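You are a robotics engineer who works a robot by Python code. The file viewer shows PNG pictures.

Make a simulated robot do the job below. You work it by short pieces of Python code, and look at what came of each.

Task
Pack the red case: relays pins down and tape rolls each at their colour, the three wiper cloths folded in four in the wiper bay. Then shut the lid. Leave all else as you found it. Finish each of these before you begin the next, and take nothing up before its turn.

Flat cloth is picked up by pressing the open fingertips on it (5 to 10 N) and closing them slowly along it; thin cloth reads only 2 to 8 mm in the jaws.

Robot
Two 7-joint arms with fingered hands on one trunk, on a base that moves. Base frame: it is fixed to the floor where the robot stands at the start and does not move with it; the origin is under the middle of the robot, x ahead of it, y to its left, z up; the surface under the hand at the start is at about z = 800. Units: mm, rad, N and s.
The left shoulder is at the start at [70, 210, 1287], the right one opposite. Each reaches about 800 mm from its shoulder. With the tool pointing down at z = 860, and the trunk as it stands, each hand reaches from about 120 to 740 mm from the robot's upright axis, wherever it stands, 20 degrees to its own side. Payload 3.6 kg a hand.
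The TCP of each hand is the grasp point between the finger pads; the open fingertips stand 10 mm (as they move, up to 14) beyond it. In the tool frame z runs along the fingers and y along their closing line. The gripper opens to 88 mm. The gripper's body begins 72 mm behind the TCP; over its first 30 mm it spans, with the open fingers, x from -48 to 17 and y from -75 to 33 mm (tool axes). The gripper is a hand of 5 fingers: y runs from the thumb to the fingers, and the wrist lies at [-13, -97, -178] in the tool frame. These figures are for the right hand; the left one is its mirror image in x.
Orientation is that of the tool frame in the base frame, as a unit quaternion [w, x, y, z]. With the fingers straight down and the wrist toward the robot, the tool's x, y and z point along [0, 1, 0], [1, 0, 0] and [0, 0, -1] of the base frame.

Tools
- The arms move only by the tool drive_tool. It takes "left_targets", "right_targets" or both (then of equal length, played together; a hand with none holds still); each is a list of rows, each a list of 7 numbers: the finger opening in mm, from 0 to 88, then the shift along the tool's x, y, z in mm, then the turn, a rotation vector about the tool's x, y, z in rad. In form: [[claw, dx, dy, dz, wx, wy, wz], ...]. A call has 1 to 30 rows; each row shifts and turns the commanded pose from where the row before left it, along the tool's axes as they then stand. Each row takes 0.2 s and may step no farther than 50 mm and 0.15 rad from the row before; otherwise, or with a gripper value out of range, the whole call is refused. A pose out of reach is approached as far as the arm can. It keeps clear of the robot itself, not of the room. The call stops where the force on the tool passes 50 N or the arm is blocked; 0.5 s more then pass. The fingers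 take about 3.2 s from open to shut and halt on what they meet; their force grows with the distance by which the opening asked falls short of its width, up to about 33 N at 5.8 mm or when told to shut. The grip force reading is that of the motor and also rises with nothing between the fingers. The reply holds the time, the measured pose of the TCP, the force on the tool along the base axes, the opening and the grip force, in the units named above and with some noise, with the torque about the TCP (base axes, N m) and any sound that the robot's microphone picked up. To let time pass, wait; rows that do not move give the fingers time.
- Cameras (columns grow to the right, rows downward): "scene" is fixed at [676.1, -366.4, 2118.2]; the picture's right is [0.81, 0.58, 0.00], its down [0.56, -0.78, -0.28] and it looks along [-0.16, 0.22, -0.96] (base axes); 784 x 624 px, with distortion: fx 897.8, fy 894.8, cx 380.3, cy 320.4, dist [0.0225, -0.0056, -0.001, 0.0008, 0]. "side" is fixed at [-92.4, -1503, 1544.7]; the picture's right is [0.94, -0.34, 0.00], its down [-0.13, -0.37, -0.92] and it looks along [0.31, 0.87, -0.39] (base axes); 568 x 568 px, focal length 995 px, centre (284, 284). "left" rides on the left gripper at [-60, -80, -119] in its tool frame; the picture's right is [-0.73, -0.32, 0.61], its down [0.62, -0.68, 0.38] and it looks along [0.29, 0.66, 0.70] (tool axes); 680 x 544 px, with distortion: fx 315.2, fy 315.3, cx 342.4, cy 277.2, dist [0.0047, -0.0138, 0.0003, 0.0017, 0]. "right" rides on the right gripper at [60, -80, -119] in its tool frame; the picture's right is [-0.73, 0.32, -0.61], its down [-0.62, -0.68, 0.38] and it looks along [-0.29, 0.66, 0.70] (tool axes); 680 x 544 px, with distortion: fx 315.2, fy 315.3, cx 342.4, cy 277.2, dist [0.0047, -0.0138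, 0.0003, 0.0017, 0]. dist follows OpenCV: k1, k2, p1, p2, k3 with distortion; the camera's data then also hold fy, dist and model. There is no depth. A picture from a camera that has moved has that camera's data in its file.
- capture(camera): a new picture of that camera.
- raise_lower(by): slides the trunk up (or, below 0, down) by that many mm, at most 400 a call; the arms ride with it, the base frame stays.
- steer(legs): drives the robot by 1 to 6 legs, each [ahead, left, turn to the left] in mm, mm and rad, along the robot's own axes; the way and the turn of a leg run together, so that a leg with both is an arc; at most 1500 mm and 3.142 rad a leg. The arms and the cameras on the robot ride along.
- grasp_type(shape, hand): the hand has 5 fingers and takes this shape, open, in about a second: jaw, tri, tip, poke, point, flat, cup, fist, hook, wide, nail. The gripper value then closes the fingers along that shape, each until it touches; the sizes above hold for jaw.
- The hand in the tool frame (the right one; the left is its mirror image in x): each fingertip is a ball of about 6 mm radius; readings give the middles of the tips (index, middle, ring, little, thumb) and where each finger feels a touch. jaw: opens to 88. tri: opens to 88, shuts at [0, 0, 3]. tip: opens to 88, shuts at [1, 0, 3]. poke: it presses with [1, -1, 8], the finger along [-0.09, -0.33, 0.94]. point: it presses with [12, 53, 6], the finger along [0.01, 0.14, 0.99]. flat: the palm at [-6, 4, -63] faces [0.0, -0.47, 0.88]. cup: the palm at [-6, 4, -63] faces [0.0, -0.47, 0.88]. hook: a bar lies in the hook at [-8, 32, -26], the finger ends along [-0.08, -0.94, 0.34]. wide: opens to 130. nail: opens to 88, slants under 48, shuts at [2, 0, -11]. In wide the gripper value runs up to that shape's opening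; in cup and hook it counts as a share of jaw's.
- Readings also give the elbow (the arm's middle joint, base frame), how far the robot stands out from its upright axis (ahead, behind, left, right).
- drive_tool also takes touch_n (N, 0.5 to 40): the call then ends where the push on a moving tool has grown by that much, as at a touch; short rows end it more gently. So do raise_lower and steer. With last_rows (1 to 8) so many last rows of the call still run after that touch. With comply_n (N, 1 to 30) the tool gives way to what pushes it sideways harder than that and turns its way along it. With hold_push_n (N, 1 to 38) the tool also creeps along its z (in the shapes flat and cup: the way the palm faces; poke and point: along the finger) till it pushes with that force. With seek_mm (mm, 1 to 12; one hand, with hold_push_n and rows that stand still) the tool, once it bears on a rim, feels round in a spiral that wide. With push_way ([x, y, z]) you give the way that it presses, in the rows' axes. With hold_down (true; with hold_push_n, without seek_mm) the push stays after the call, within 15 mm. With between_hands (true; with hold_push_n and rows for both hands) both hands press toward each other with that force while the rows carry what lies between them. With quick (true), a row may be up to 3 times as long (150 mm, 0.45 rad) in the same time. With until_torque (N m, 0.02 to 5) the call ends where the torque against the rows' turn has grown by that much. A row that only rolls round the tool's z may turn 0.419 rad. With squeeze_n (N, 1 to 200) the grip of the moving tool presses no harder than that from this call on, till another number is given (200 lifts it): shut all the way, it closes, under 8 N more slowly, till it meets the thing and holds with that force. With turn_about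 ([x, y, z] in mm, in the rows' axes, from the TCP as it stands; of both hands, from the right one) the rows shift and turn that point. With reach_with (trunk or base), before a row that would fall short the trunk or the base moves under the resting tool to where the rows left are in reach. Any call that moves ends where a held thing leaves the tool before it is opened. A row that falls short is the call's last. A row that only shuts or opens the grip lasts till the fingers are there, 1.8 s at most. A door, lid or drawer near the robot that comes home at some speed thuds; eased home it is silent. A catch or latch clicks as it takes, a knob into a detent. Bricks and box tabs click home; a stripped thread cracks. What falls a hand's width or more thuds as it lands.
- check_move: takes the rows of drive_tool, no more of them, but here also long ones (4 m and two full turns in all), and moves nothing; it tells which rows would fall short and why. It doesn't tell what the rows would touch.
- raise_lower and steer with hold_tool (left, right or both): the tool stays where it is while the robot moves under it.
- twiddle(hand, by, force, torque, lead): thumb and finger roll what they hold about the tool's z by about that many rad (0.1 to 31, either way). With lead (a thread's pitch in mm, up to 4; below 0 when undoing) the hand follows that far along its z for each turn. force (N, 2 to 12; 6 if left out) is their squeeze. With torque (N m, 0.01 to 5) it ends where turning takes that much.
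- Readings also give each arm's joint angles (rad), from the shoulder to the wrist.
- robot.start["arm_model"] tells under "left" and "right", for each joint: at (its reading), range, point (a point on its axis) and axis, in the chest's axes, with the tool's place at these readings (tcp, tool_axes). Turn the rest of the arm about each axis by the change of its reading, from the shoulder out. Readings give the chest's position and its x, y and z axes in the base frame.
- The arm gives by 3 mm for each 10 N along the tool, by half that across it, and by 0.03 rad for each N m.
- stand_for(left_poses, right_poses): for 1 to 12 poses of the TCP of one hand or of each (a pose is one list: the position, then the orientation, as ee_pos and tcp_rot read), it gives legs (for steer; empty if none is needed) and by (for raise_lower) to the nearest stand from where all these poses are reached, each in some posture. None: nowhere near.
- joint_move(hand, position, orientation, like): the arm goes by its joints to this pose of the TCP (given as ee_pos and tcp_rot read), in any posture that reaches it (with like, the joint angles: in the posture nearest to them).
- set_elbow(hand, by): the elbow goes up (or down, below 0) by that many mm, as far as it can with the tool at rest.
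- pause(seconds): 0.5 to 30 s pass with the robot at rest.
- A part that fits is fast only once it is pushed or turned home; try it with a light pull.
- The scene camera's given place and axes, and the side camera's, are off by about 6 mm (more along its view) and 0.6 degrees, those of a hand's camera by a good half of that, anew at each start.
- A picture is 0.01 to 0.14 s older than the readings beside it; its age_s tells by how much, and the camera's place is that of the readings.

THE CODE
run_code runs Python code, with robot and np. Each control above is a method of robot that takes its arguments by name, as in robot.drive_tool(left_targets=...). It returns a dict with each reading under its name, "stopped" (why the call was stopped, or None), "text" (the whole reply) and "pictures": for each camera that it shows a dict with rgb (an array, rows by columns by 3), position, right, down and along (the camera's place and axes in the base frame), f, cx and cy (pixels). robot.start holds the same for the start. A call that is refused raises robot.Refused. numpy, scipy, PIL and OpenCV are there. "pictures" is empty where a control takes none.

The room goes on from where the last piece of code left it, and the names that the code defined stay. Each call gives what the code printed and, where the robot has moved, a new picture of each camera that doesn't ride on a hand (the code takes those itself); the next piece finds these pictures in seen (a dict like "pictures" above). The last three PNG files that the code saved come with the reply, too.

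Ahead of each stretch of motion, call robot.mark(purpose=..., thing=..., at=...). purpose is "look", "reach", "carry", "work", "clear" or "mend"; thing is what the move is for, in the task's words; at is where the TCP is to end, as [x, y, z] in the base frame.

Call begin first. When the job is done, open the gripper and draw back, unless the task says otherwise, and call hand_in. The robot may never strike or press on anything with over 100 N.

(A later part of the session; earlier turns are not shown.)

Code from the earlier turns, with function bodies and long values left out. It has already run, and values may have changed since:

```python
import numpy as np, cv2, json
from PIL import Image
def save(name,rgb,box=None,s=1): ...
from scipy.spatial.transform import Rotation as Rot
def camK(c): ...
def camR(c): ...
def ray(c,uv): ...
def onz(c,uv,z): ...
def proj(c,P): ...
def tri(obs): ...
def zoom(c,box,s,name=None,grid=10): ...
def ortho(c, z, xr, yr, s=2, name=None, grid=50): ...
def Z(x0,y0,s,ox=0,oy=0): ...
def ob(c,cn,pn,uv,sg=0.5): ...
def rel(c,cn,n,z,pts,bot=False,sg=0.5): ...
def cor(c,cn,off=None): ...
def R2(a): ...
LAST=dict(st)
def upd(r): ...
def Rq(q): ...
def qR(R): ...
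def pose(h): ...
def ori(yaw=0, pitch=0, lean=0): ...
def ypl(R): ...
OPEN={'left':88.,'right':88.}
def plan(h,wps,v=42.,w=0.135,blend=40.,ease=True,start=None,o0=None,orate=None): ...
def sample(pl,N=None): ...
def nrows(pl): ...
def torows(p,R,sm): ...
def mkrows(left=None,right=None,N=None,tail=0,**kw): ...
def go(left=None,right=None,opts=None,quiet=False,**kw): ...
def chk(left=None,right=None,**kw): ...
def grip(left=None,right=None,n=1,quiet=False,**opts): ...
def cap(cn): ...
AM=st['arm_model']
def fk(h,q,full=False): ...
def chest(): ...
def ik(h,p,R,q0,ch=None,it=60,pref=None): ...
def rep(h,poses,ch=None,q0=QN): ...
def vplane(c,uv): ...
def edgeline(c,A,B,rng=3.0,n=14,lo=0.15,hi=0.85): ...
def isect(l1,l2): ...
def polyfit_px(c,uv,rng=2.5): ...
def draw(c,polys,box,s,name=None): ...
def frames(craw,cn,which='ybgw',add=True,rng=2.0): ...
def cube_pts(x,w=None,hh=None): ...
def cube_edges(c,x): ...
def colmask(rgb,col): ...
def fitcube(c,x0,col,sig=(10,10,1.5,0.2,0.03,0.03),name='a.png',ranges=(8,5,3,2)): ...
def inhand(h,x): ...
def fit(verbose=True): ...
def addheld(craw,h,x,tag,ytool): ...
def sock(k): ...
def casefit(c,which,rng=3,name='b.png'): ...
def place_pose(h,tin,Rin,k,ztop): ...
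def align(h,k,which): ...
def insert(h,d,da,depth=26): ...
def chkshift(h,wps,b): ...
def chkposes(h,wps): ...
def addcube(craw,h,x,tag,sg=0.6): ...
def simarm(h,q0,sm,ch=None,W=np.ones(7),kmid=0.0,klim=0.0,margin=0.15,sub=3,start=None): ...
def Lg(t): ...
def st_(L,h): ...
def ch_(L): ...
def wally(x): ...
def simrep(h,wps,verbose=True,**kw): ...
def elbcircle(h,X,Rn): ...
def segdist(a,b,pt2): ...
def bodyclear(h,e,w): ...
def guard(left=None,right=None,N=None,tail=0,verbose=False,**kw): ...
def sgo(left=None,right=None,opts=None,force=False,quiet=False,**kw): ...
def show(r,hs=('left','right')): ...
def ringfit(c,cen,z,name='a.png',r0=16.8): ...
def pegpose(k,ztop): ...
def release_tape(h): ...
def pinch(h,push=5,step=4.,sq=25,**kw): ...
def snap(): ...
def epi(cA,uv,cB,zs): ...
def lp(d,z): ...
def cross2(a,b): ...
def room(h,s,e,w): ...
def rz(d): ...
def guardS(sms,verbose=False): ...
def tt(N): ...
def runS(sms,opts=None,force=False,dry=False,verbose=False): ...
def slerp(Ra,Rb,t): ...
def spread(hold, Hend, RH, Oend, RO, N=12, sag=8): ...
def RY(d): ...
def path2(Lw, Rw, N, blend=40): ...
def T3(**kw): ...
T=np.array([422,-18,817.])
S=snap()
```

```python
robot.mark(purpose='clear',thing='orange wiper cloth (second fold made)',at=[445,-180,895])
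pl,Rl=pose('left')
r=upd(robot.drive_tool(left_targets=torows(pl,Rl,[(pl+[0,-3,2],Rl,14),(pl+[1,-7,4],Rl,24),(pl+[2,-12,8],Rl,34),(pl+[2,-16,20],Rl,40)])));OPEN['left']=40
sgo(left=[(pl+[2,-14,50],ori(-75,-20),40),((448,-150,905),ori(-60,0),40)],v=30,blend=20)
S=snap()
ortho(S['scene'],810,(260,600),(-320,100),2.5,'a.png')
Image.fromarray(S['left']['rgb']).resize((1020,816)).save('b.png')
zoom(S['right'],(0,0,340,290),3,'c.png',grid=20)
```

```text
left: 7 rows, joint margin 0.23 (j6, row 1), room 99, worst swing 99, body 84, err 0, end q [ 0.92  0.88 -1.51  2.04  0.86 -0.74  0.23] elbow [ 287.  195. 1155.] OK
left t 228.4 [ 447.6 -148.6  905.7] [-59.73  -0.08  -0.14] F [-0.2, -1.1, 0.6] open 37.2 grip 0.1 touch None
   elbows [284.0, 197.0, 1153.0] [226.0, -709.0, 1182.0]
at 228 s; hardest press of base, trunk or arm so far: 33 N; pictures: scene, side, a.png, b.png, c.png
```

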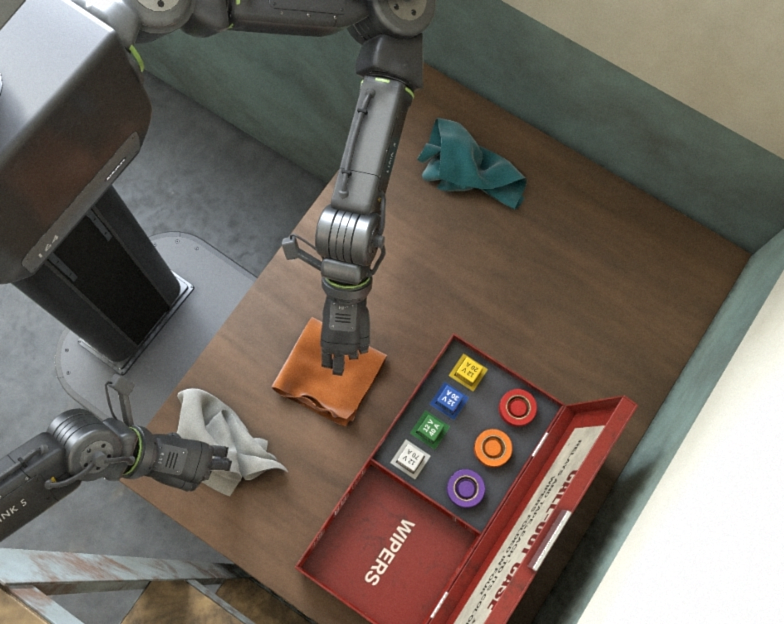

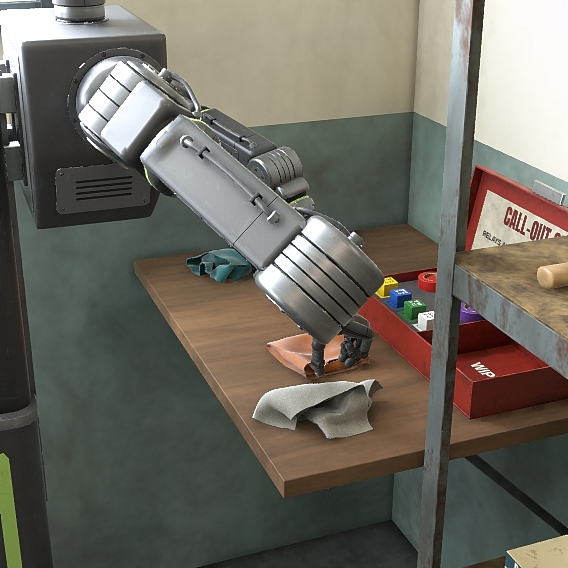

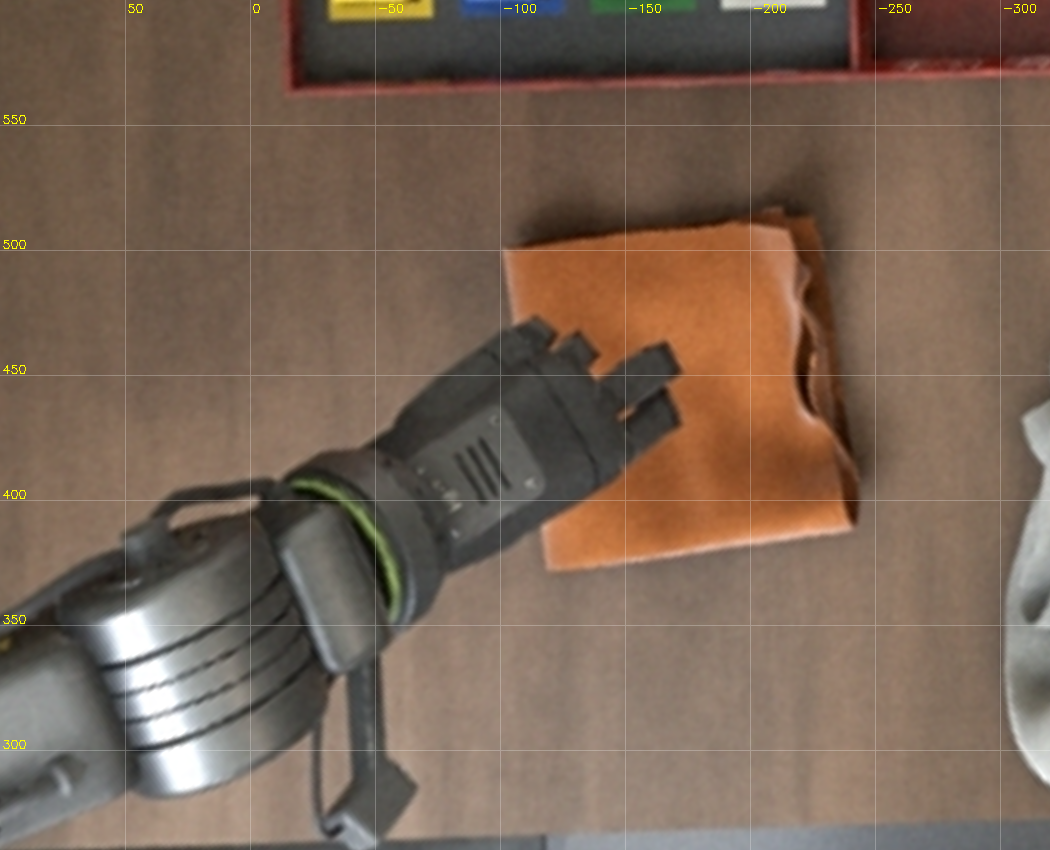

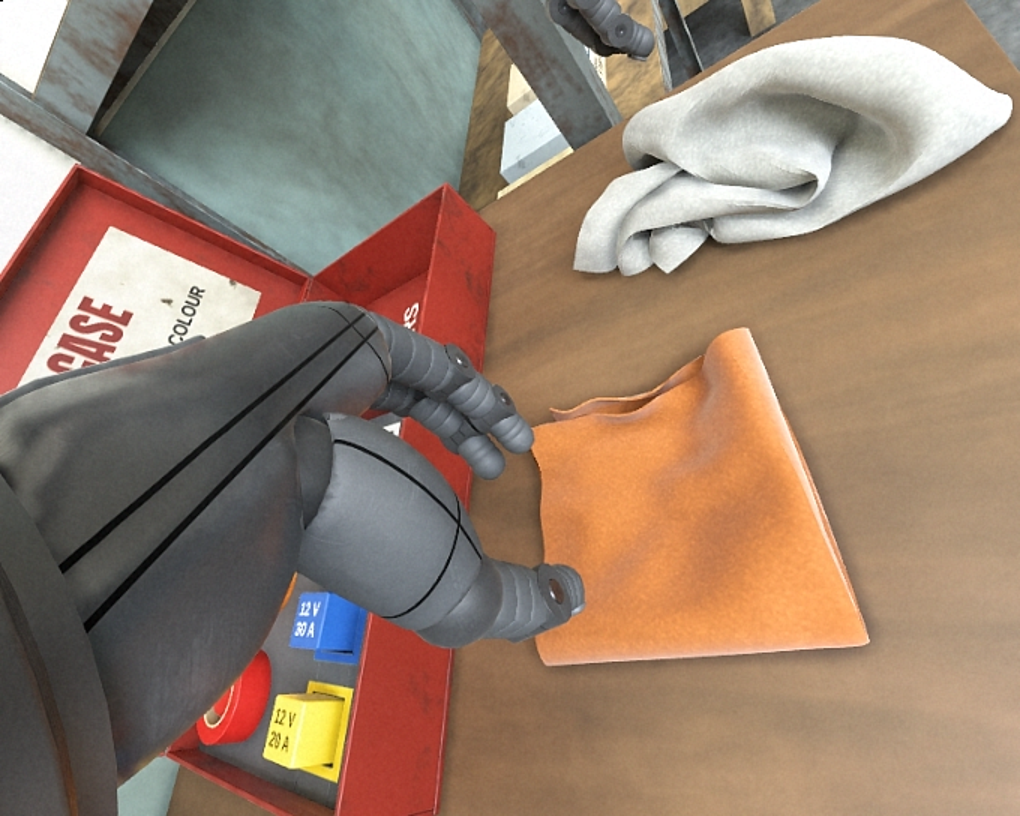

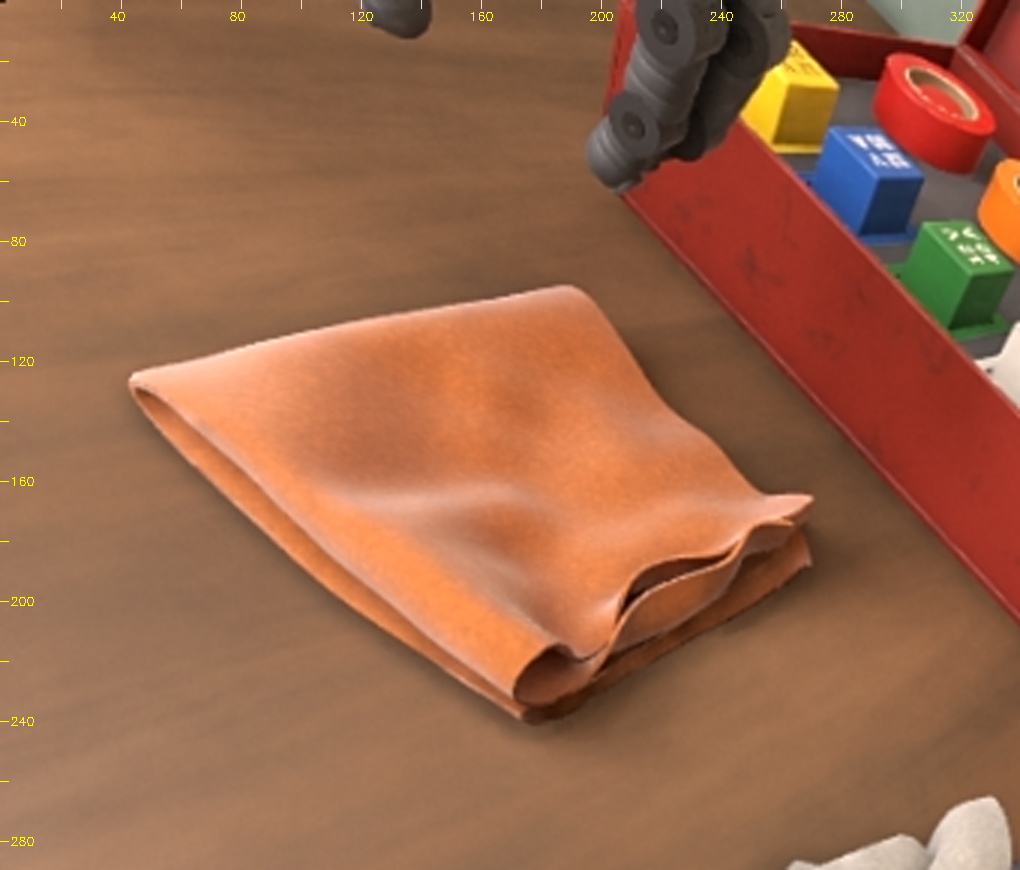

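```python
pts=np.array(AM['left']['point']);print('links',np.linalg.norm(pts[3]-pts[1]),np.linalg.norm(pts[5]-pts[3]), chest()[0]+chest()[1]@pts[1])
G=np.array([449,-208,815.])
for name,wps in {
 'y':[(G+[0,0,25],ori(-81),32),(G,ori(-81),0),(G+[0,20,60],ori(-81),0),((480,-170,985),ori(-81),0),((655,-270,985),ori(-80),0),((662,-275,905),ori(-80),0),((668,-320,870),ori(-80),0),((672,-362,822),ori(-80),0)],
 'x':[(G+[0,0,25],ori(-81),32),(G,ori(-81),0),(G+[0,20,60],ori(-81),0),((480,-200,985),ori(-55),0),((615,-330,985),ori(-8),0),((615,-332,905),ori(-8),0),((660,-334,870),ori(-8),0),((700,-336,822),ori(-8),0)]}.items():
    print(name);guard(left=wps,verbose=True)
print(robot.stand_for(left_poses=[[662,-275,905,*qR(ori(-80))],[672,-362,822,*qR(ori(-80))],[655,-270,985,*qR(ori(-80))]]))
print({k:LAST[k] for k in LAST if 'stands' in k or 'base' in k})
```

```text
links 308.15277055382774 292.6717786189847 [ 111.26417  -21.46448 1284.79317]
y
left: 18 rows, joint margin 0.07 (j4, row 14), room 108, worst swing 108, body 29, err 45, end q [ 1.06 -0.29 -1.53  0.21  1.96 -0.64 -1.27] elbow [ 362. -135. 1146.] NOT OK
    [ 448. -160.  893.] [-64.  -0.  -0.] [ 0.92  0.83 -1.53  1.99  0.9  -0.72  0.14] [ 293.  186. 1148.]
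    [ 448. -181.  869.] [-71.  -0.  -0.] [ 0.94  0.74 -1.59  1.87  1.02 -0.66 -0.06] [ 310.  165. 1140.]
    [ 449. -202.  846.] [-79.  -0.  -0.] [ 0.96  0.64 -1.65  1.74  1.16 -0.61 -0.28] [ 325.  140. 1133.]
    [ 449. -202.  832.] [-81.  -0.  -0.] [ 0.96  0.62 -1.67  1.69  1.22 -0.58 -0.37] [ 327.  134. 1129.]
    [ 451. -190.  871.] [-81.  -0.  -0.] [ 1.02  0.7  -1.65  1.8   1.25 -0.65 -0.34] [ 326.  154. 1149.]
    [ 459. -182.  910.] [-81.  -0.  -0.] [ 1.09  0.74 -1.62  1.87  1.32 -0.71 -0.34] [ 328.  165. 1170.]
    [ 470. -176.  950.] [-81.  -0.  -0.] [ 1.16  0.77 -1.58  1.91  1.4  -0.78 -0.35] [ 330.  173. 1189.]
    [ 494. -179.  981.] [-81.  -0.  -0.] [ 1.22  0.74 -1.54  1.86  1.5  -0.84 -0.39] [ 342.  166. 1202.]
    [ 530. -198.  985.] [-81.  -0.  -0.] [ 1.24  0.63 -1.52  1.69  1.56 -0.87 -0.46] [ 362.  138. 1202.]
    [ 566. -219.  985.] [-81.  -0.  -0.] [ 1.26  0.51 -1.5   1.5   1.62 -0.89 -0.55] [ 379.  104. 1200.]
    [ 601. -239.  985.] [-80.  -0.  -0.] [ 1.26  0.38 -1.47  1.27  1.68 -0.93 -0.65] [ 394.   66. 1199.]
    [ 637. -260.  982.] [-80.  -0.  -0.] [ 1.27  0.22 -1.44  0.99  1.74 -0.97 -0.8 ] [ 404.   17. 1198.]
    [ 658. -272.  951.] [-80.  -0.  -0.] [ 1.24  0.05 -1.4   0.66  1.78 -0.98 -0.99] [ 404.  -34. 1188.]
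    [ 662. -278.  911.] [-80.  -0.  -0.] [ 1.21 -0.22 -1.32  0.1   1.87 -1.02 -1.35] [ 388. -116. 1189.]
    [ 666. -305.  881.] [-80.  -0.  -0.] [ 1.16 -0.17 -1.52  0.29  1.98 -0.85 -1.24] [ 385. -101. 1169.]
    [ 669. -335.  853.] [-80.  -0.  -0.] [ 1.12 -0.23 -1.54  0.26  1.97 -0.74 -1.24] [ 375. -118. 1157.]
    [ 671. -354.  831.] [-80.  -0.  -0.] [ 1.08 -0.27 -1.54  0.22  1.96 -0.67 -1.26] [ 366. -130. 1149.]
    [ 672. -362.  822.] [-80.  -0.  -0.] [ 1.06 -0.29 -1.53  0.21  1.96 -0.64 -1.27] [ 362. -135. 1146.]
x
left: 20 rows, joint margin 0.03 (j2, row 20), room 108, worst swing 108, body 21, err 30, end q [ 0.97 -0.37 -1.05  0.22  0.21 -0.56  0.82] elbow [ 348. -155. 1139.] NOT OK
    [ 448. -160.  893.] [-64.  -0.  -0.] [ 0.92  0.83 -1.53  1.99  0.9  -0.72  0.13] [ 293.  186. 1148.]
    [ 448. -182.  869.] [-72.  -0.  -0.] [ 0.94  0.74 -1.59  1.87  1.02 -0.66 -0.06] [ 310.  164. 1140.]
    [ 449. -203.  845.] [-79.  -0.  -0.] [ 0.96  0.64 -1.65  1.74  1.17 -0.61 -0.29] [ 326.  139. 1133.]
    [ 449. -202.  834.] [-81.  -0.  -0.] [ 0.96  0.63 -1.67  1.69  1.22 -0.59 -0.37] [ 327.  135. 1130.]
    [ 451. -191.  874.] [-81.  -0.  -0.] [ 1.02  0.7  -1.64  1.81  1.25 -0.65 -0.33] [ 327.  153. 1151.]
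    [ 458. -191.  907.] [-73.  -0.  -0.] [ 1.04  0.73 -1.59  1.91  1.11 -0.71 -0.07] [ 325.  162. 1160.]
    [ 467. -195.  940.] [-66.  -0.  -0.] [ 1.07  0.74 -1.53  1.98  1.01 -0.81  0.16] [ 327.  164. 1167.]
    [ 478. -201.  968.] [-58.  -0.  -0.] [ 1.09  0.72 -1.48  2.03  0.93 -0.91  0.36] [ 333.  160. 1171.]
    [ 495. -215.  982.] [-50.  -0.  -0.] [ 1.1   0.66 -1.44  2.01  0.85 -1.    0.53] [ 344.  144. 1169.]
    [ 516. -234.  985.] [-43.  -0.  -0.] [ 1.1   0.56 -1.42  1.93  0.77 -1.08  0.68] [ 358.  117. 1163.]
    [ 538. -256.  985.] [-35.  -0.  -0.] [ 1.1   0.45 -1.41  1.83  0.7  -1.15  0.8 ] [ 370.   87. 1158.]
    [ 560. -277.  985.] [-27.  -0.  -0.] [ 1.1   0.34 -1.39  1.71  0.64 -1.22  0.91] [ 380.   54. 1155.]
    [ 582. -298.  985.] [-20.  -0.  -0.] [ 1.11  0.22 -1.38  1.57  0.59 -1.27  1.01] [ 388.   18. 1155.]
    [ 601. -317.  981.] [-12.  -0.  -0.] [ 1.12  0.1  -1.38  1.41  0.54 -1.31  1.1 ] [ 391.  -17. 1156.]
    [ 614. -330.  957.] [-8. -0. -0.] [ 1.1   0.02 -1.39  1.25  0.49 -1.26  1.14] [ 387.  -44. 1149.]
    [ 618. -332.  915.] [-8. -0. -0.] [ 1.05 -0.02 -1.43  1.13  0.45 -1.16  1.15] [ 378.  -55. 1135.]
    [ 643. -333.  883.] [-8. -0. -0.] [ 1.03 -0.12 -1.43  0.85  0.46 -0.99  1.07] [ 372.  -86. 1134.]
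    [ 673. -335.  854.] [-8. -0. -0.] [ 1.04 -0.36 -1.4   0.29  0.55 -0.69  0.87] [ 354. -155. 1150.]
    [ 692. -336.  832.] [-8. -0. -0.] [ 1.   -0.36 -1.24  0.25  0.39 -0.6   0.86] [ 350. -154. 1142.]
    [ 700. -336.  822.] [-8. -0. -0.] [ 0.97 -0.37 -1.05  0.22  0.21 -0.56  0.82] [ 348. -155. 1139.]
{'stopped': None, 'text': 'legs: [[150.0, -75.0, 0.0]]\nby: -100.0', 'legs': [[150.0, -75.0, 0.0]], 'by': -100.0, 'pictures': {}}
{'stands out': [460.0, 270.0, 490.0, 540.0], 'hardest press of base, trunk or arm so far': '33 N'}
at 228 s; hardest press of base, trunk or arm so far: 33 N; pictures: scene, side
```

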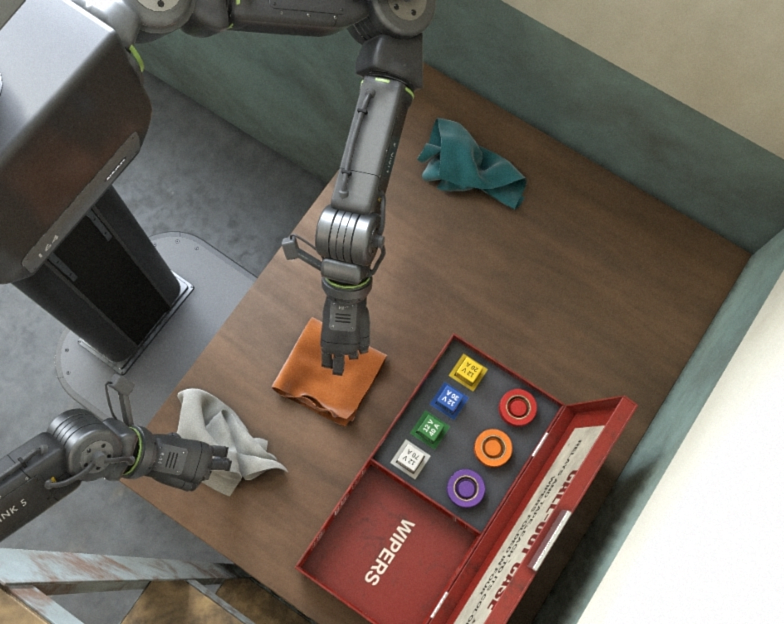

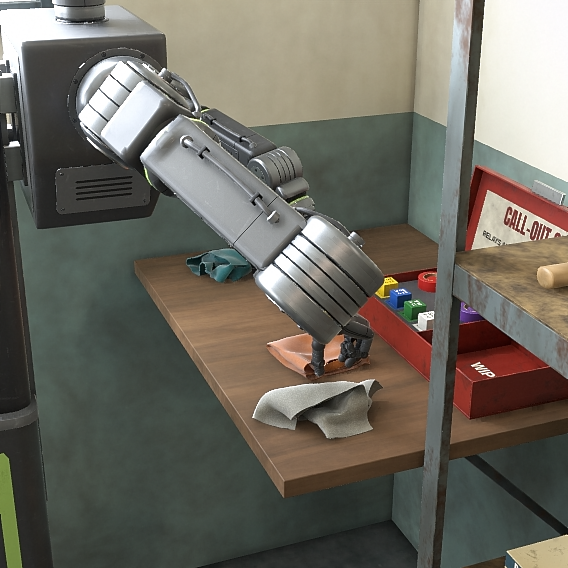

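```python
def swivel(h,q,dz,ch=None):
    # null-space motion that changes the elbow height by dz
    c,A=ch if ch is not None else chest();q=np.array(q,float);rg=np.array(AM[h]['range'])
    P0,T0,pts,axs=fk(h,q,True);z0=(A@pts[3])[2]
    for it in range(400):
        P,T,pts,axs=fk(h,q,True);z=(A@pts[3])[2]
        J=np.vstack([np.cross(axs,P-pts).T/200,axs.T]);n=np.linalg.svd(J)[2][-1]
        gz=np.array([(A@np.cross(axs[i],pts[3]-pts[i]))[2] if i<3 else 0 for i in range(7)])@n
        er=z0+dz-z
        if abs(er)<.5 or abs(gz)<5: break
        e=np.r_[(P0-P)/200,Rot.from_matrix(T0@T.T).as_rotvec()]
        qn=q+np.linalg.pinv(J)@e+n*np.clip(er/gz,-.02,.02)
        if (qn<rg[:,0]).any() or (qn>rg[:,1]).any(): break
        q=qn
    return q,A@fk(h,q,True)[2][3]+c
def trial(h,wps,q0=None,start=None,verbose=False,**kw):
    keep=(LAST[h+'_joint angles'],)
    pl=plan(h,wps,start=start,**kw);sm=sample(pl)
    if q0 is not None: LAST[h+'_joint angles']=list(q0)
    try:
        ok=guardS({h:sm},verbose);o=simarm(h,LAST[h+'_joint angles'],sm)
    finally: LAST[h+'_joint angles']=keep[0]
    return o[-1][0],(sm[-1][0],sm[-1][1])
G=np.array([449,-208,815.])
q1,s1=trial('right',[(G+[0,-10,50],ori(99),32),(G,ori(99),32)],verbose=True)
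for dz in(0,-40,-80,-110):
    q2,el=swivel('right',q1,dz);print('dz',dz,q2.round(2),el.round(0))
    trial('right',[(G+[0,20,60],ori(99),0),((490,-210,985),ori(70,10),0),((715,-330,985),ori(8,20),0),((722,-332,905),ori(8,20),0),((680,-333,865),ori(8,20),0),((635,-335,822),ori(8,20),0)],q0=q2,start=s1,verbose=(dz==-80))
```

```text
right: 13 rows, joint margin 0.07 (j3, row 9), room -7, worst swing -12, body 91, err 0, end q [ 1.21  0.34 -2.04  1.45  1.87 -0.44 -0.94] elbow [ 387. -519. 1166.] NOT OK
    [ 389. -368.  898.] [24.  0. -9.] [ 0.89  1.12 -1.71  2.31  0.22 -0.81  1.29] [ 235. -705. 1180.]
    [ 395. -353.  894.] [32.  1. -9.] [ 0.94  1.07 -1.75  2.26  0.29 -0.74  1.16] [ 251. -696. 1179.]
    [ 401. -337.  891.] [40.  1. -8.] [ 1.01  1.01 -1.79  2.21  0.38 -0.67  1.02] [ 268. -686. 1179.]
    [ 407. -322.  888.] [47.  2. -7.] [ 1.08  0.95 -1.85  2.15  0.47 -0.61  0.88] [ 288. -674. 1183.]
    [ 413. -307.  884.] [55.  2. -6.] [ 1.16  0.88 -1.92  2.09  0.58 -0.53  0.74] [ 309. -659. 1189.]
    [ 419. -292.  881.] [62.  2. -5.] [ 1.25  0.79 -2.01  2.02  0.7  -0.46  0.6 ] [ 332. -641. 1200.]
    [ 426. -276.  878.] [70.  2. -4.] [ 1.35  0.69 -2.12  1.95  0.84 -0.36  0.46] [ 357. -616. 1216.]
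    [ 432. -261.  874.] [77.  1. -3.] [ 1.47  0.55 -2.27  1.87  1.   -0.23  0.33] [ 384. -582. 1240.]
    [ 438. -246.  871.] [85.  1. -2.] [ 1.63  0.33 -2.5   1.78  1.19 -0.01  0.24] [ 410. -523. 1278.]
    [ 443. -232.  867.] [93.  1. -1.] [ 1.4   0.45 -2.16  1.69  1.75 -0.34 -0.61] [ 393. -552. 1220.]
    [ 448. -219.  855.] [99. -0. -0.] [ 1.32  0.41 -2.07  1.59  1.84 -0.45 -0.84] [ 392. -539. 1199.]
    [ 449. -210.  827.] [99. -0. -0.] [ 1.24  0.36 -2.05  1.49  1.86 -0.44 -0.9 ] [ 389. -525. 1176.]
    [ 449. -208.  815.] [99. -0. -0.] [ 1.21  0.34 -2.04  1.45  1.87 -0.44 -0.94] [ 387. -519. 1166.]
dz 0 [ 1.21  0.34 -2.04  1.45  1.87 -0.44 -0.94] [ 387. -519. 1166.]
right: 20 rows, joint margin 0.34 (j3, row 4), room -29, worst swing -35, body 93, err 0, end q [ 0.79  0.51 -1.47  1.35 -0.22 -0.72  1.55] elbow [ 315. -566. 1088.] NOT OK
dz -40 [ 1.02  0.4  -1.76  1.45  1.61 -0.63 -0.87] [ 361. -535. 1127.]
right: 20 rows, joint margin 0.56 (j6, row 14), room -20, worst swing -35, body 84, err 0, end q [ 0.62  0.47 -1.19  1.35 -0.22 -0.69  1.31] elbow [ 288. -557. 1059.] NOT OK
dz -80 [ 0.82  0.41 -1.45  1.45  1.41 -0.83 -0.89] [ 329. -536. 1086.]
right: 20 rows, joint margin 0.50 (j6, row 2), room -4, worst swing -35, body 70, err 0, end q [ 0.45  0.39 -0.89  1.35 -0.22 -0.65  1.02] elbow [ 258. -536. 1029.] NOT OK
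    [ 449. -201.  836.] [99. -0. -0.] [ 0.85  0.41 -1.45  1.5   1.39 -0.86 -0.82] [ 335. -538. 1094.]
    [ 452. -192.  876.] [99.  0.  0.] [ 0.91  0.42 -1.43  1.59  1.38 -0.91 -0.72] [ 345. -540. 1108.]
    [ 459. -194.  903.] [92.  3.  0.] [ 0.91  0.48 -1.4   1.69  1.31 -0.88 -0.55] [ 342. -557. 1114.]
    [ 469. -199.  930.] [85.  5.  1.] [ 0.92  0.53 -1.35  1.77  1.24 -0.85 -0.38] [ 339. -572. 1120.]
    [ 480. -205.  956.] [77.  7.  0.] [ 0.92  0.58 -1.3   1.85  1.16 -0.84 -0.21] [ 334. -585. 1125.]
    [ 495. -213.  975.] [70. 10.  0.] [ 0.91  0.61 -1.25  1.89  1.09 -0.83 -0.07] [ 329. -595. 1128.]
    [ 516. -224.  984.] [63. 11.  1.] [ 0.89  0.63 -1.21  1.9   0.98 -0.83  0.07] [ 325. -600. 1127.]
    [ 543. -238.  985.] [56. 12.  1.] [ 0.87  0.63 -1.17  1.87  0.88 -0.82  0.18] [ 322. -601. 1124.]
    [ 570. -253.  985.] [48. 13.  1.] [ 0.85  0.63 -1.13  1.83  0.77 -0.83  0.29] [ 320. -600. 1120.]
    [ 597. -267.  985.] [41. 15.  1.] [ 0.83  0.61 -1.09  1.78  0.66 -0.84  0.39] [ 319. -595. 1114.]
    [ 624. -282.  985.] [33. 16.  1.] [ 0.81  0.58 -1.05  1.73  0.56 -0.85  0.49] [ 320. -588. 1109.]
    [ 651. -296.  985.] [26. 17.  1.] [ 0.8   0.54 -1.    1.66  0.45 -0.87  0.58] [ 322. -578. 1104.]
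    [ 678. -310.  985.] [18. 18.  1.] [ 0.8   0.49 -0.96  1.57  0.35 -0.89  0.67] [ 327. -565. 1100.]
    [ 701. -323.  980.] [11. 20.  0.] [ 0.79  0.43 -0.93  1.48  0.23 -0.91  0.76] [ 331. -549. 1095.]
    [ 718. -331.  952.] [ 8. 20. -0.] [ 0.78  0.39 -0.92  1.35  0.16 -0.82  0.8 ] [ 332. -535. 1089.]
    [ 718. -332.  911.] [ 8. 20. -0.] [ 0.74  0.35 -0.93  1.24  0.1  -0.72  0.83] [ 325. -525. 1078.]
    [ 694. -333.  879.] [ 8. 20. -0.] [ 0.65  0.36 -0.92  1.26 -0.   -0.69  0.89] [ 306. -527. 1060.]
    [ 665. -334.  850.] [ 8. 20. -0.] [ 0.55  0.38 -0.91  1.32 -0.11 -0.67  0.96] [ 282. -533. 1044.]
    [ 644. -335.  830.] [ 8. 20. -0.] [ 0.48  0.38 -0.9   1.34 -0.18 -0.66  1.  ] [ 265. -535. 1034.]
    [ 635. -335.  822.] [ 8. 20. -0.] [ 0.45  0.39 -0.89  1.35 -0.22 -0.65  1.02] [ 258. -536. 1029.]
dz -110 [ 0.65  0.37 -1.21  1.45  1.26 -0.99 -0.94] [ 301. -527. 1056.]
right: 20 rows, joint margin 0.33 (j6, row 2), room 14, worst swing -35, body 54, err 0, end q [ 0.34  0.27 -0.65  1.35 -0.19 -0.61  0.75] elbow [ 234. -507. 1009.] NOT OK
at 228 s; hardest press of base, trunk or arm so far: 33 N; pictures: none, as the robot has not moved
```

```python
T=np.array([445,-187,822.])
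robot.mark(purpose='reach',thing='folded orange wiper cloth',at=[445,-187,814])
sgo(left=[(T+[0,3,30],ori(-78),44),(T,ori(-79),44)],v=30,blend=15)
grip(left=44,n=5,hold_push_n=7)
pinch('left',7,step=6)
robot.mark(purpose='carry',thing='folded orange wiper cloth to the wiper bay',at=[672,-358,826])
pl,Rl=pose('left')
sgo(left=[(pl+[0,6,45],Rl,0)],v=20)
S=snap()
Image.fromarray(S['left']['rgb']).resize((1020,816)).save('b.png')
zoom(S['right'],(0,0,340,290),3,'c.png',grid=20)
```

```text
left: 5 rows, joint margin 0.52 (j4, row 1), room 105, worst swing 105, body 113, err 0, end q [ 0.93  0.66 -1.67  1.7   1.19 -0.55 -0.35] elbow [ 317.  144. 1127.] OK
left t 229.8 [ 444.9 -188.2  821.6] [-78.75   0.08   0.35] F [-0.5, 0.0, 1.1] open 42.6 grip 0.1 touch None
   elbows [318.0, 145.0, 1127.9] [226.0, -709.0, 1182.0]
left t 231.4 [ 444.9 -188.1  814.3] [-78.75   0.09   0.24] F [0.3, 0.2, 1.4] open 42.8 grip 0.0 touch None
STOPPED: stopped in row 1 (left hand): the held thing left the tool; the commanded pose is now the measured one
left t 232.7 [ 444.6 -187.4  813.2] [-78.75   0.21   0.25] F [-1.2, 2.0, 5.1] open 34.2 grip 0.0 touch None
left: 4 rows, joint margin 0.71 (j4, row 4), room 136, worst swing 136, body 113, err 0, end q [ 0.99  0.72 -1.66  1.8   1.2  -0.6  -0.3 ] elbow [ 318.  159. 1146.] OK
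left t 234.2 [ 444.7 -182.   856.6] [-78.75   0.09   0.24] F [-0.8, 0.0, -0.3] open 5.6 grip 0.1 touch None
   elbows [317.0, 160.0, 1144.0] [226.0, -709.0, 1182.0]
at 234 s; hardest press of base, trunk or arm so far: 33 N; pictures: scene, side, b.png, c.png
```

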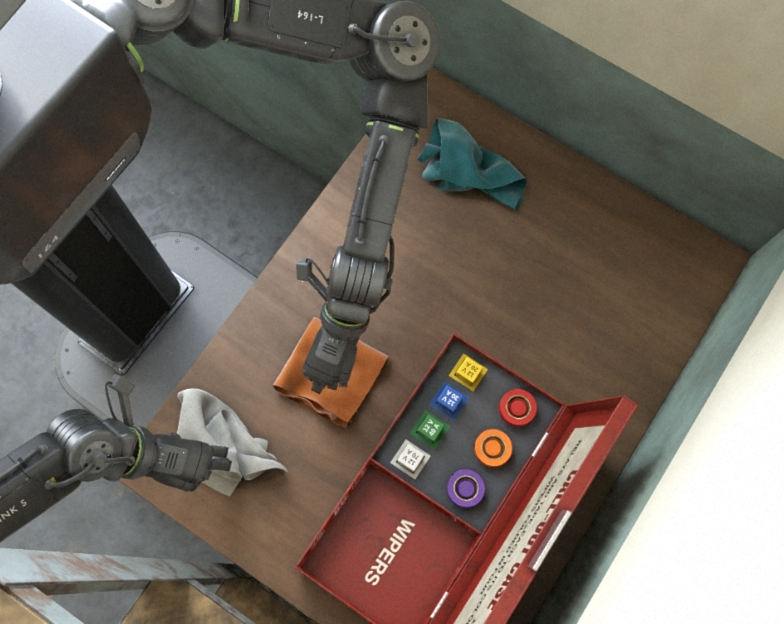

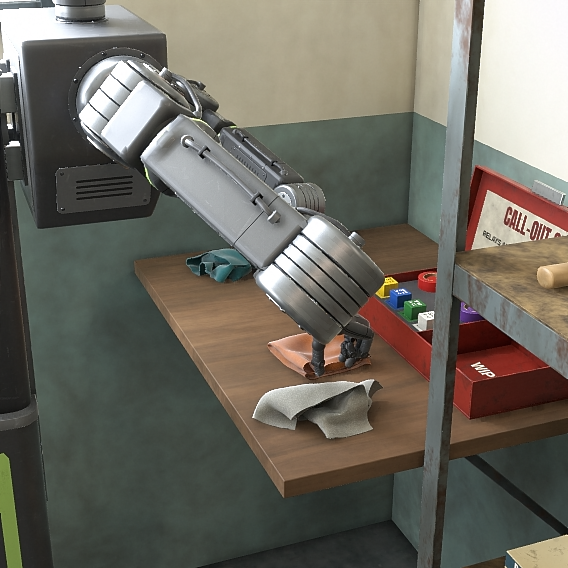

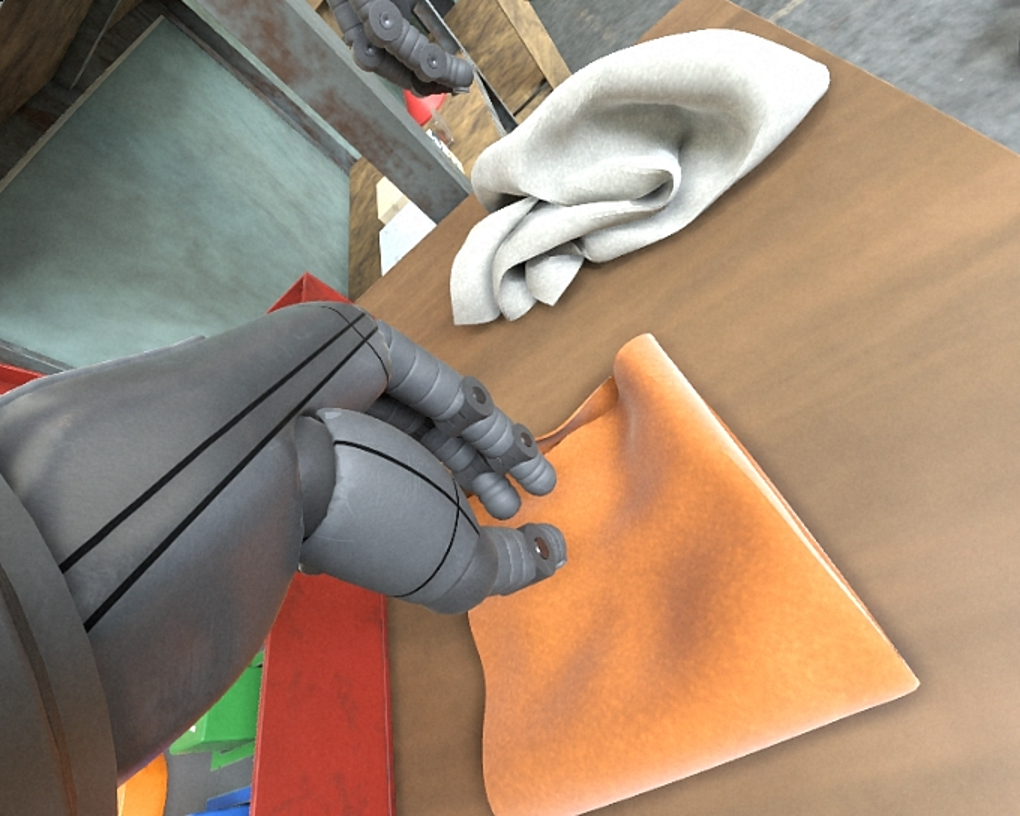

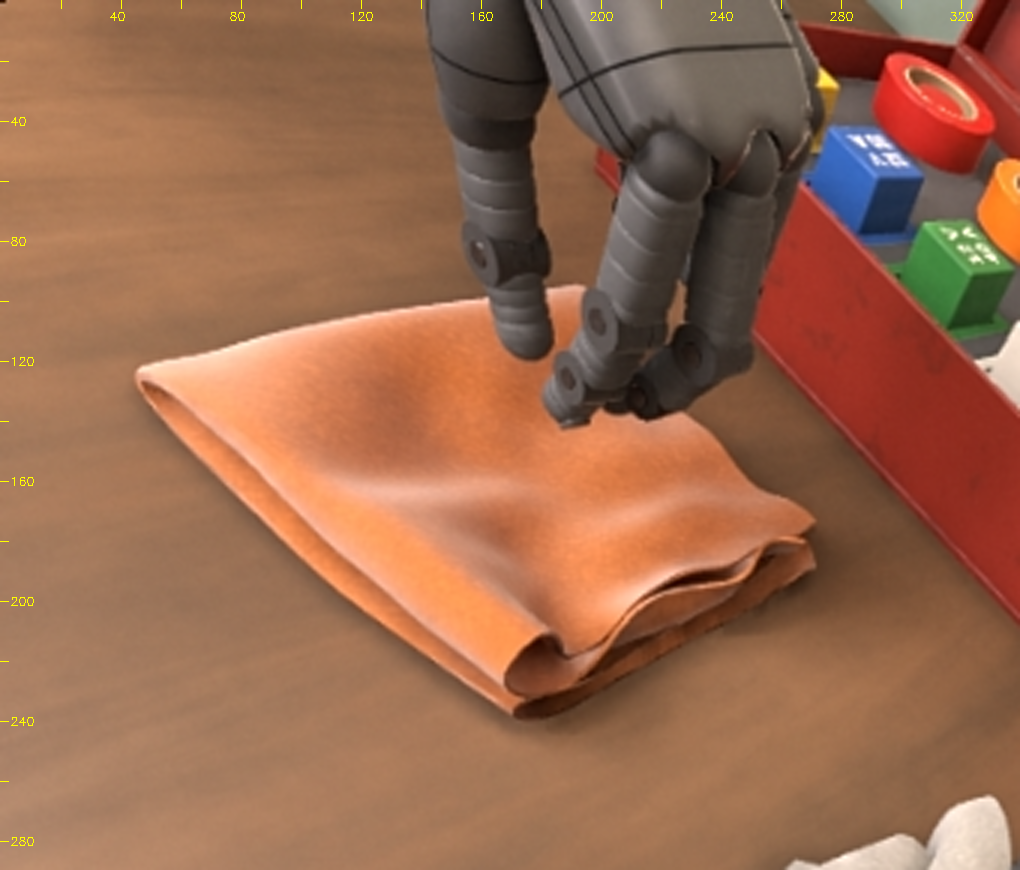

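```python
def pinch(h,push=5,step=4.,sq=25,**kw):
    hs=[h] if isinstance(h,str) else h
    if push: kw['hold_push_n']=push
    for k in range(5):
        n=max(1,int(np.ceil(max(OPEN[a] for a in hs)/step)))
        a={k+'_targets':[[float(o),0,0,0,0,0,0] for o in np.linspace(OPEN[k],0,n+1)[1:]]+[[0,0,0,0,0,0,0]]*2 for k in hs}
        r=upd(robot.drive_tool(**a,squeeze_n=sq,**kw));show(r,hs)
        if r.get('stopped') and 'held thing left' in r['stopped']:
            for k in hs: OPEN[k]=float(LAST[k+'_opening'])
            continue
        for k in hs: OPEN[k]=0
        break
    if r.get('stopped'): raise RuntimeError('pinch stopped')
    return r
T=np.array([445,-186,820.])
robot.mark(purpose='mend',thing='folded orange wiper cloth (pinch again after the closing ended early)',at=[445,-186,813])
sgo(left=[(T+[0,2,16],ori(-79),44),(T,ori(-79),44)],v=9,blend=5)
grip(left=44,n=5,hold_push_n=7)
pinch('left',7,step=6)
S=snap()
Image.fromarray(S['left']['rgb']).resize((1020,816)).save('b.png')
zoom(S['right'],(0,0,340,290),3,'c.png',grid=20)
```

```text
left: 6 rows, joint margin 0.72 (j4, row 1), room 138, worst swing 138, body 113, err 0, end q [ 0.93  0.66 -1.68  1.69  1.2  -0.54 -0.36] elbow [ 317.  144. 1127.] OK
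left t 235.9 [ 445.  -186.1  820. ] [-78.75   0.09   0.24] F [0.2, 0.3, 0.2] open 41.4 grip 0.1 touch None
   elbows [316.0, 146.0, 1126.0] [226.0, -709.0, 1182.0]
left t 237.5 [ 445.3 -186.3  812.6] [-78.75   0.32   0.26] F [-0.2, -0.2, 6.1] open 44.0 grip 0.1 touch None
left t 241.9 [ 444.6 -186.9  811.8] [-78.75   0.21   0.25] F [-1.3, -0.3, 6.5] open 8.1 grip 25.3 touch None
at 242 s; hardest press of base, trunk or arm so far: 33 N; pictures: scene, side, b.png, c.png
```

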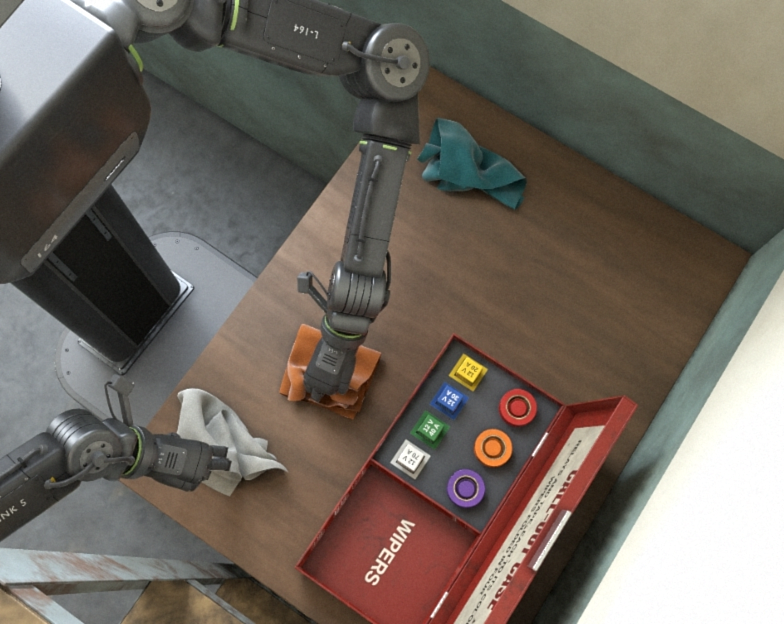

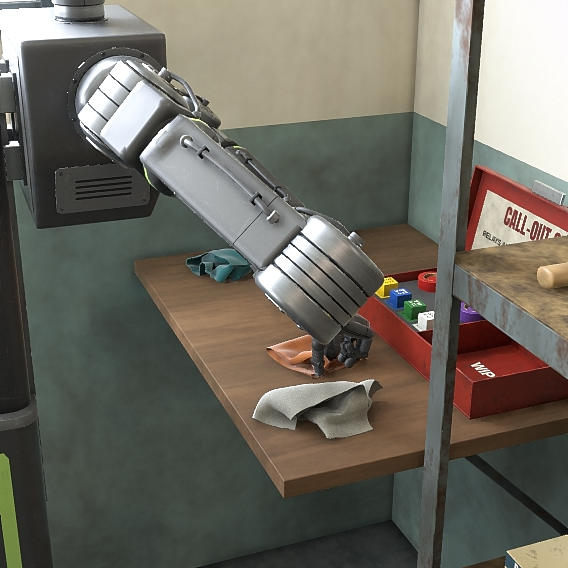

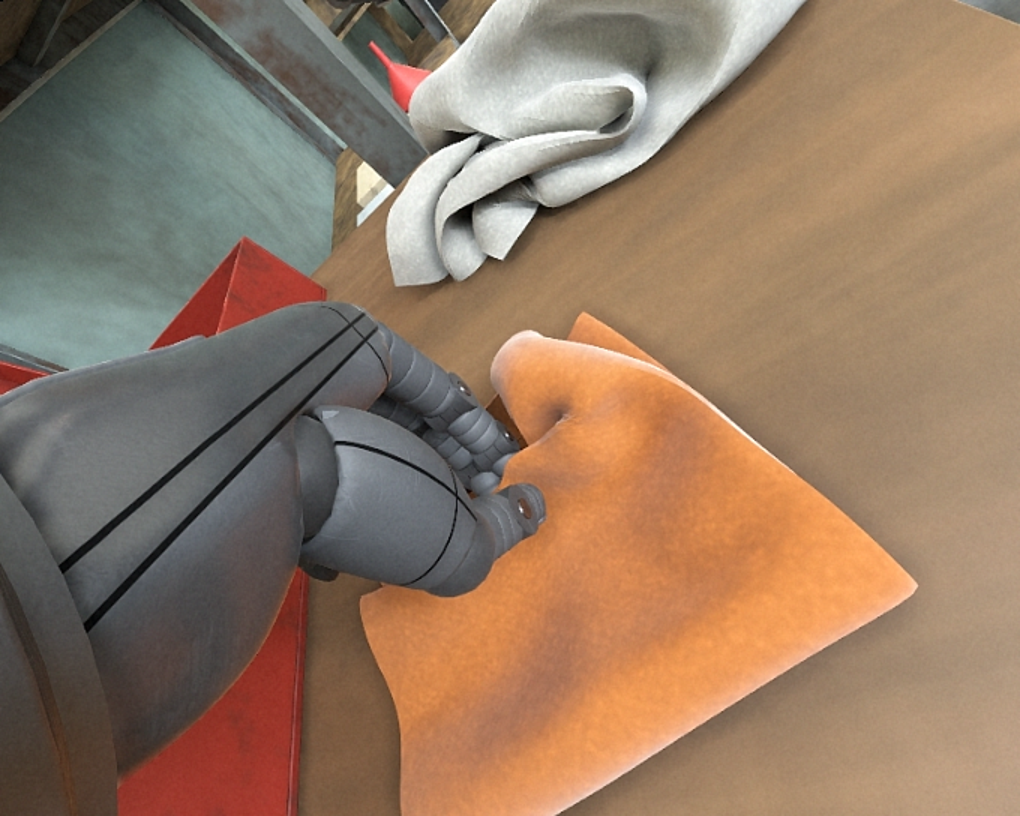

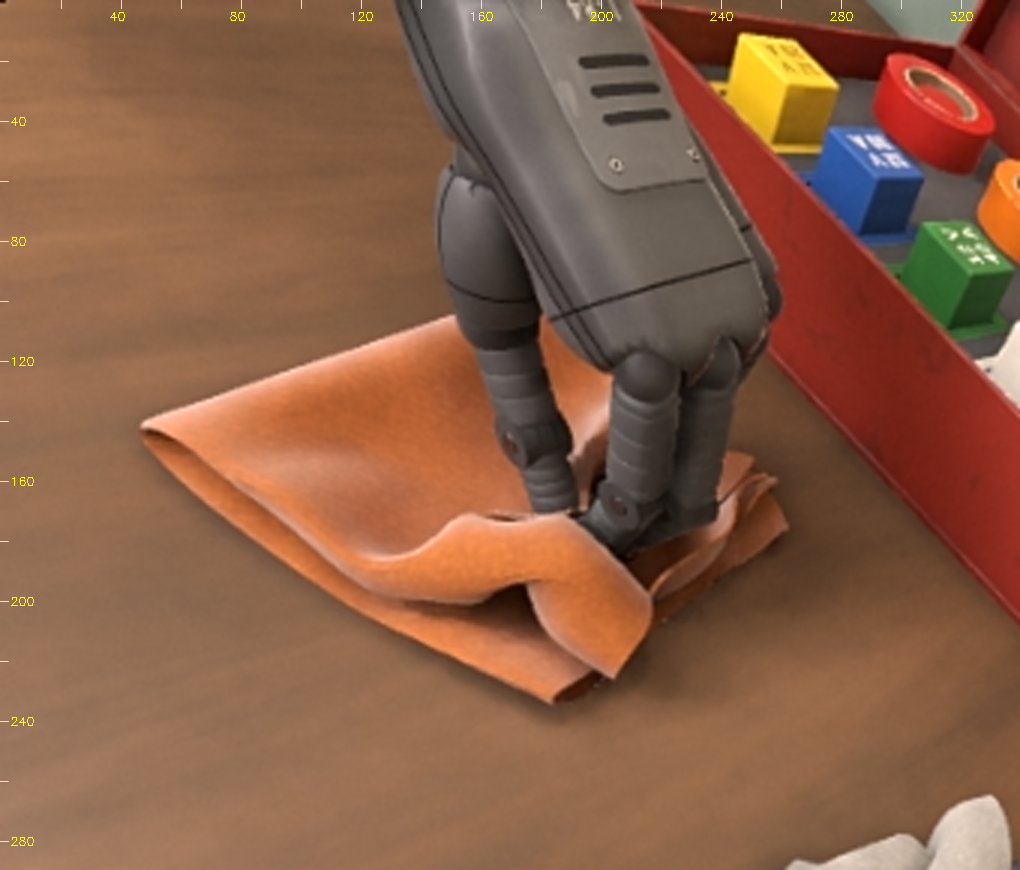

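```python
robot.mark(purpose='carry',thing='folded orange wiper cloth to the wiper bay',at=[672,-358,826])
pl,Rl=pose('left')
sgo(left=[(pl+[0,4,36],Rl,0)],v=14)
S=snap()
Image.fromarray(S['left']['rgb']).resize((1020,816)).save('b.png')
zoom(S['right'],(0,0,340,290),3,'c.png',grid=20)
```

```text
left: 5 rows, joint margin 0.74 (j4, row 5), room 140, worst swing 140, body 112, err 0, end q [ 0.96  0.7  -1.65  1.77  1.2  -0.59 -0.32] elbow [ 316.  155. 1139.] OK
left t 243.3 [ 445.4 -182.4  845.7] [-78.75   0.08   0.35] F [0.3, -0.2, -0.6] open 7.8 grip 24.7 touch None
   elbows [315.0, 156.0, 1137.0] [226.0, -709.0, 1182.0]
at 243 s; hardest press of base, trunk or arm so far: 33 N; pictures: scene, side, b.png, c.png
```

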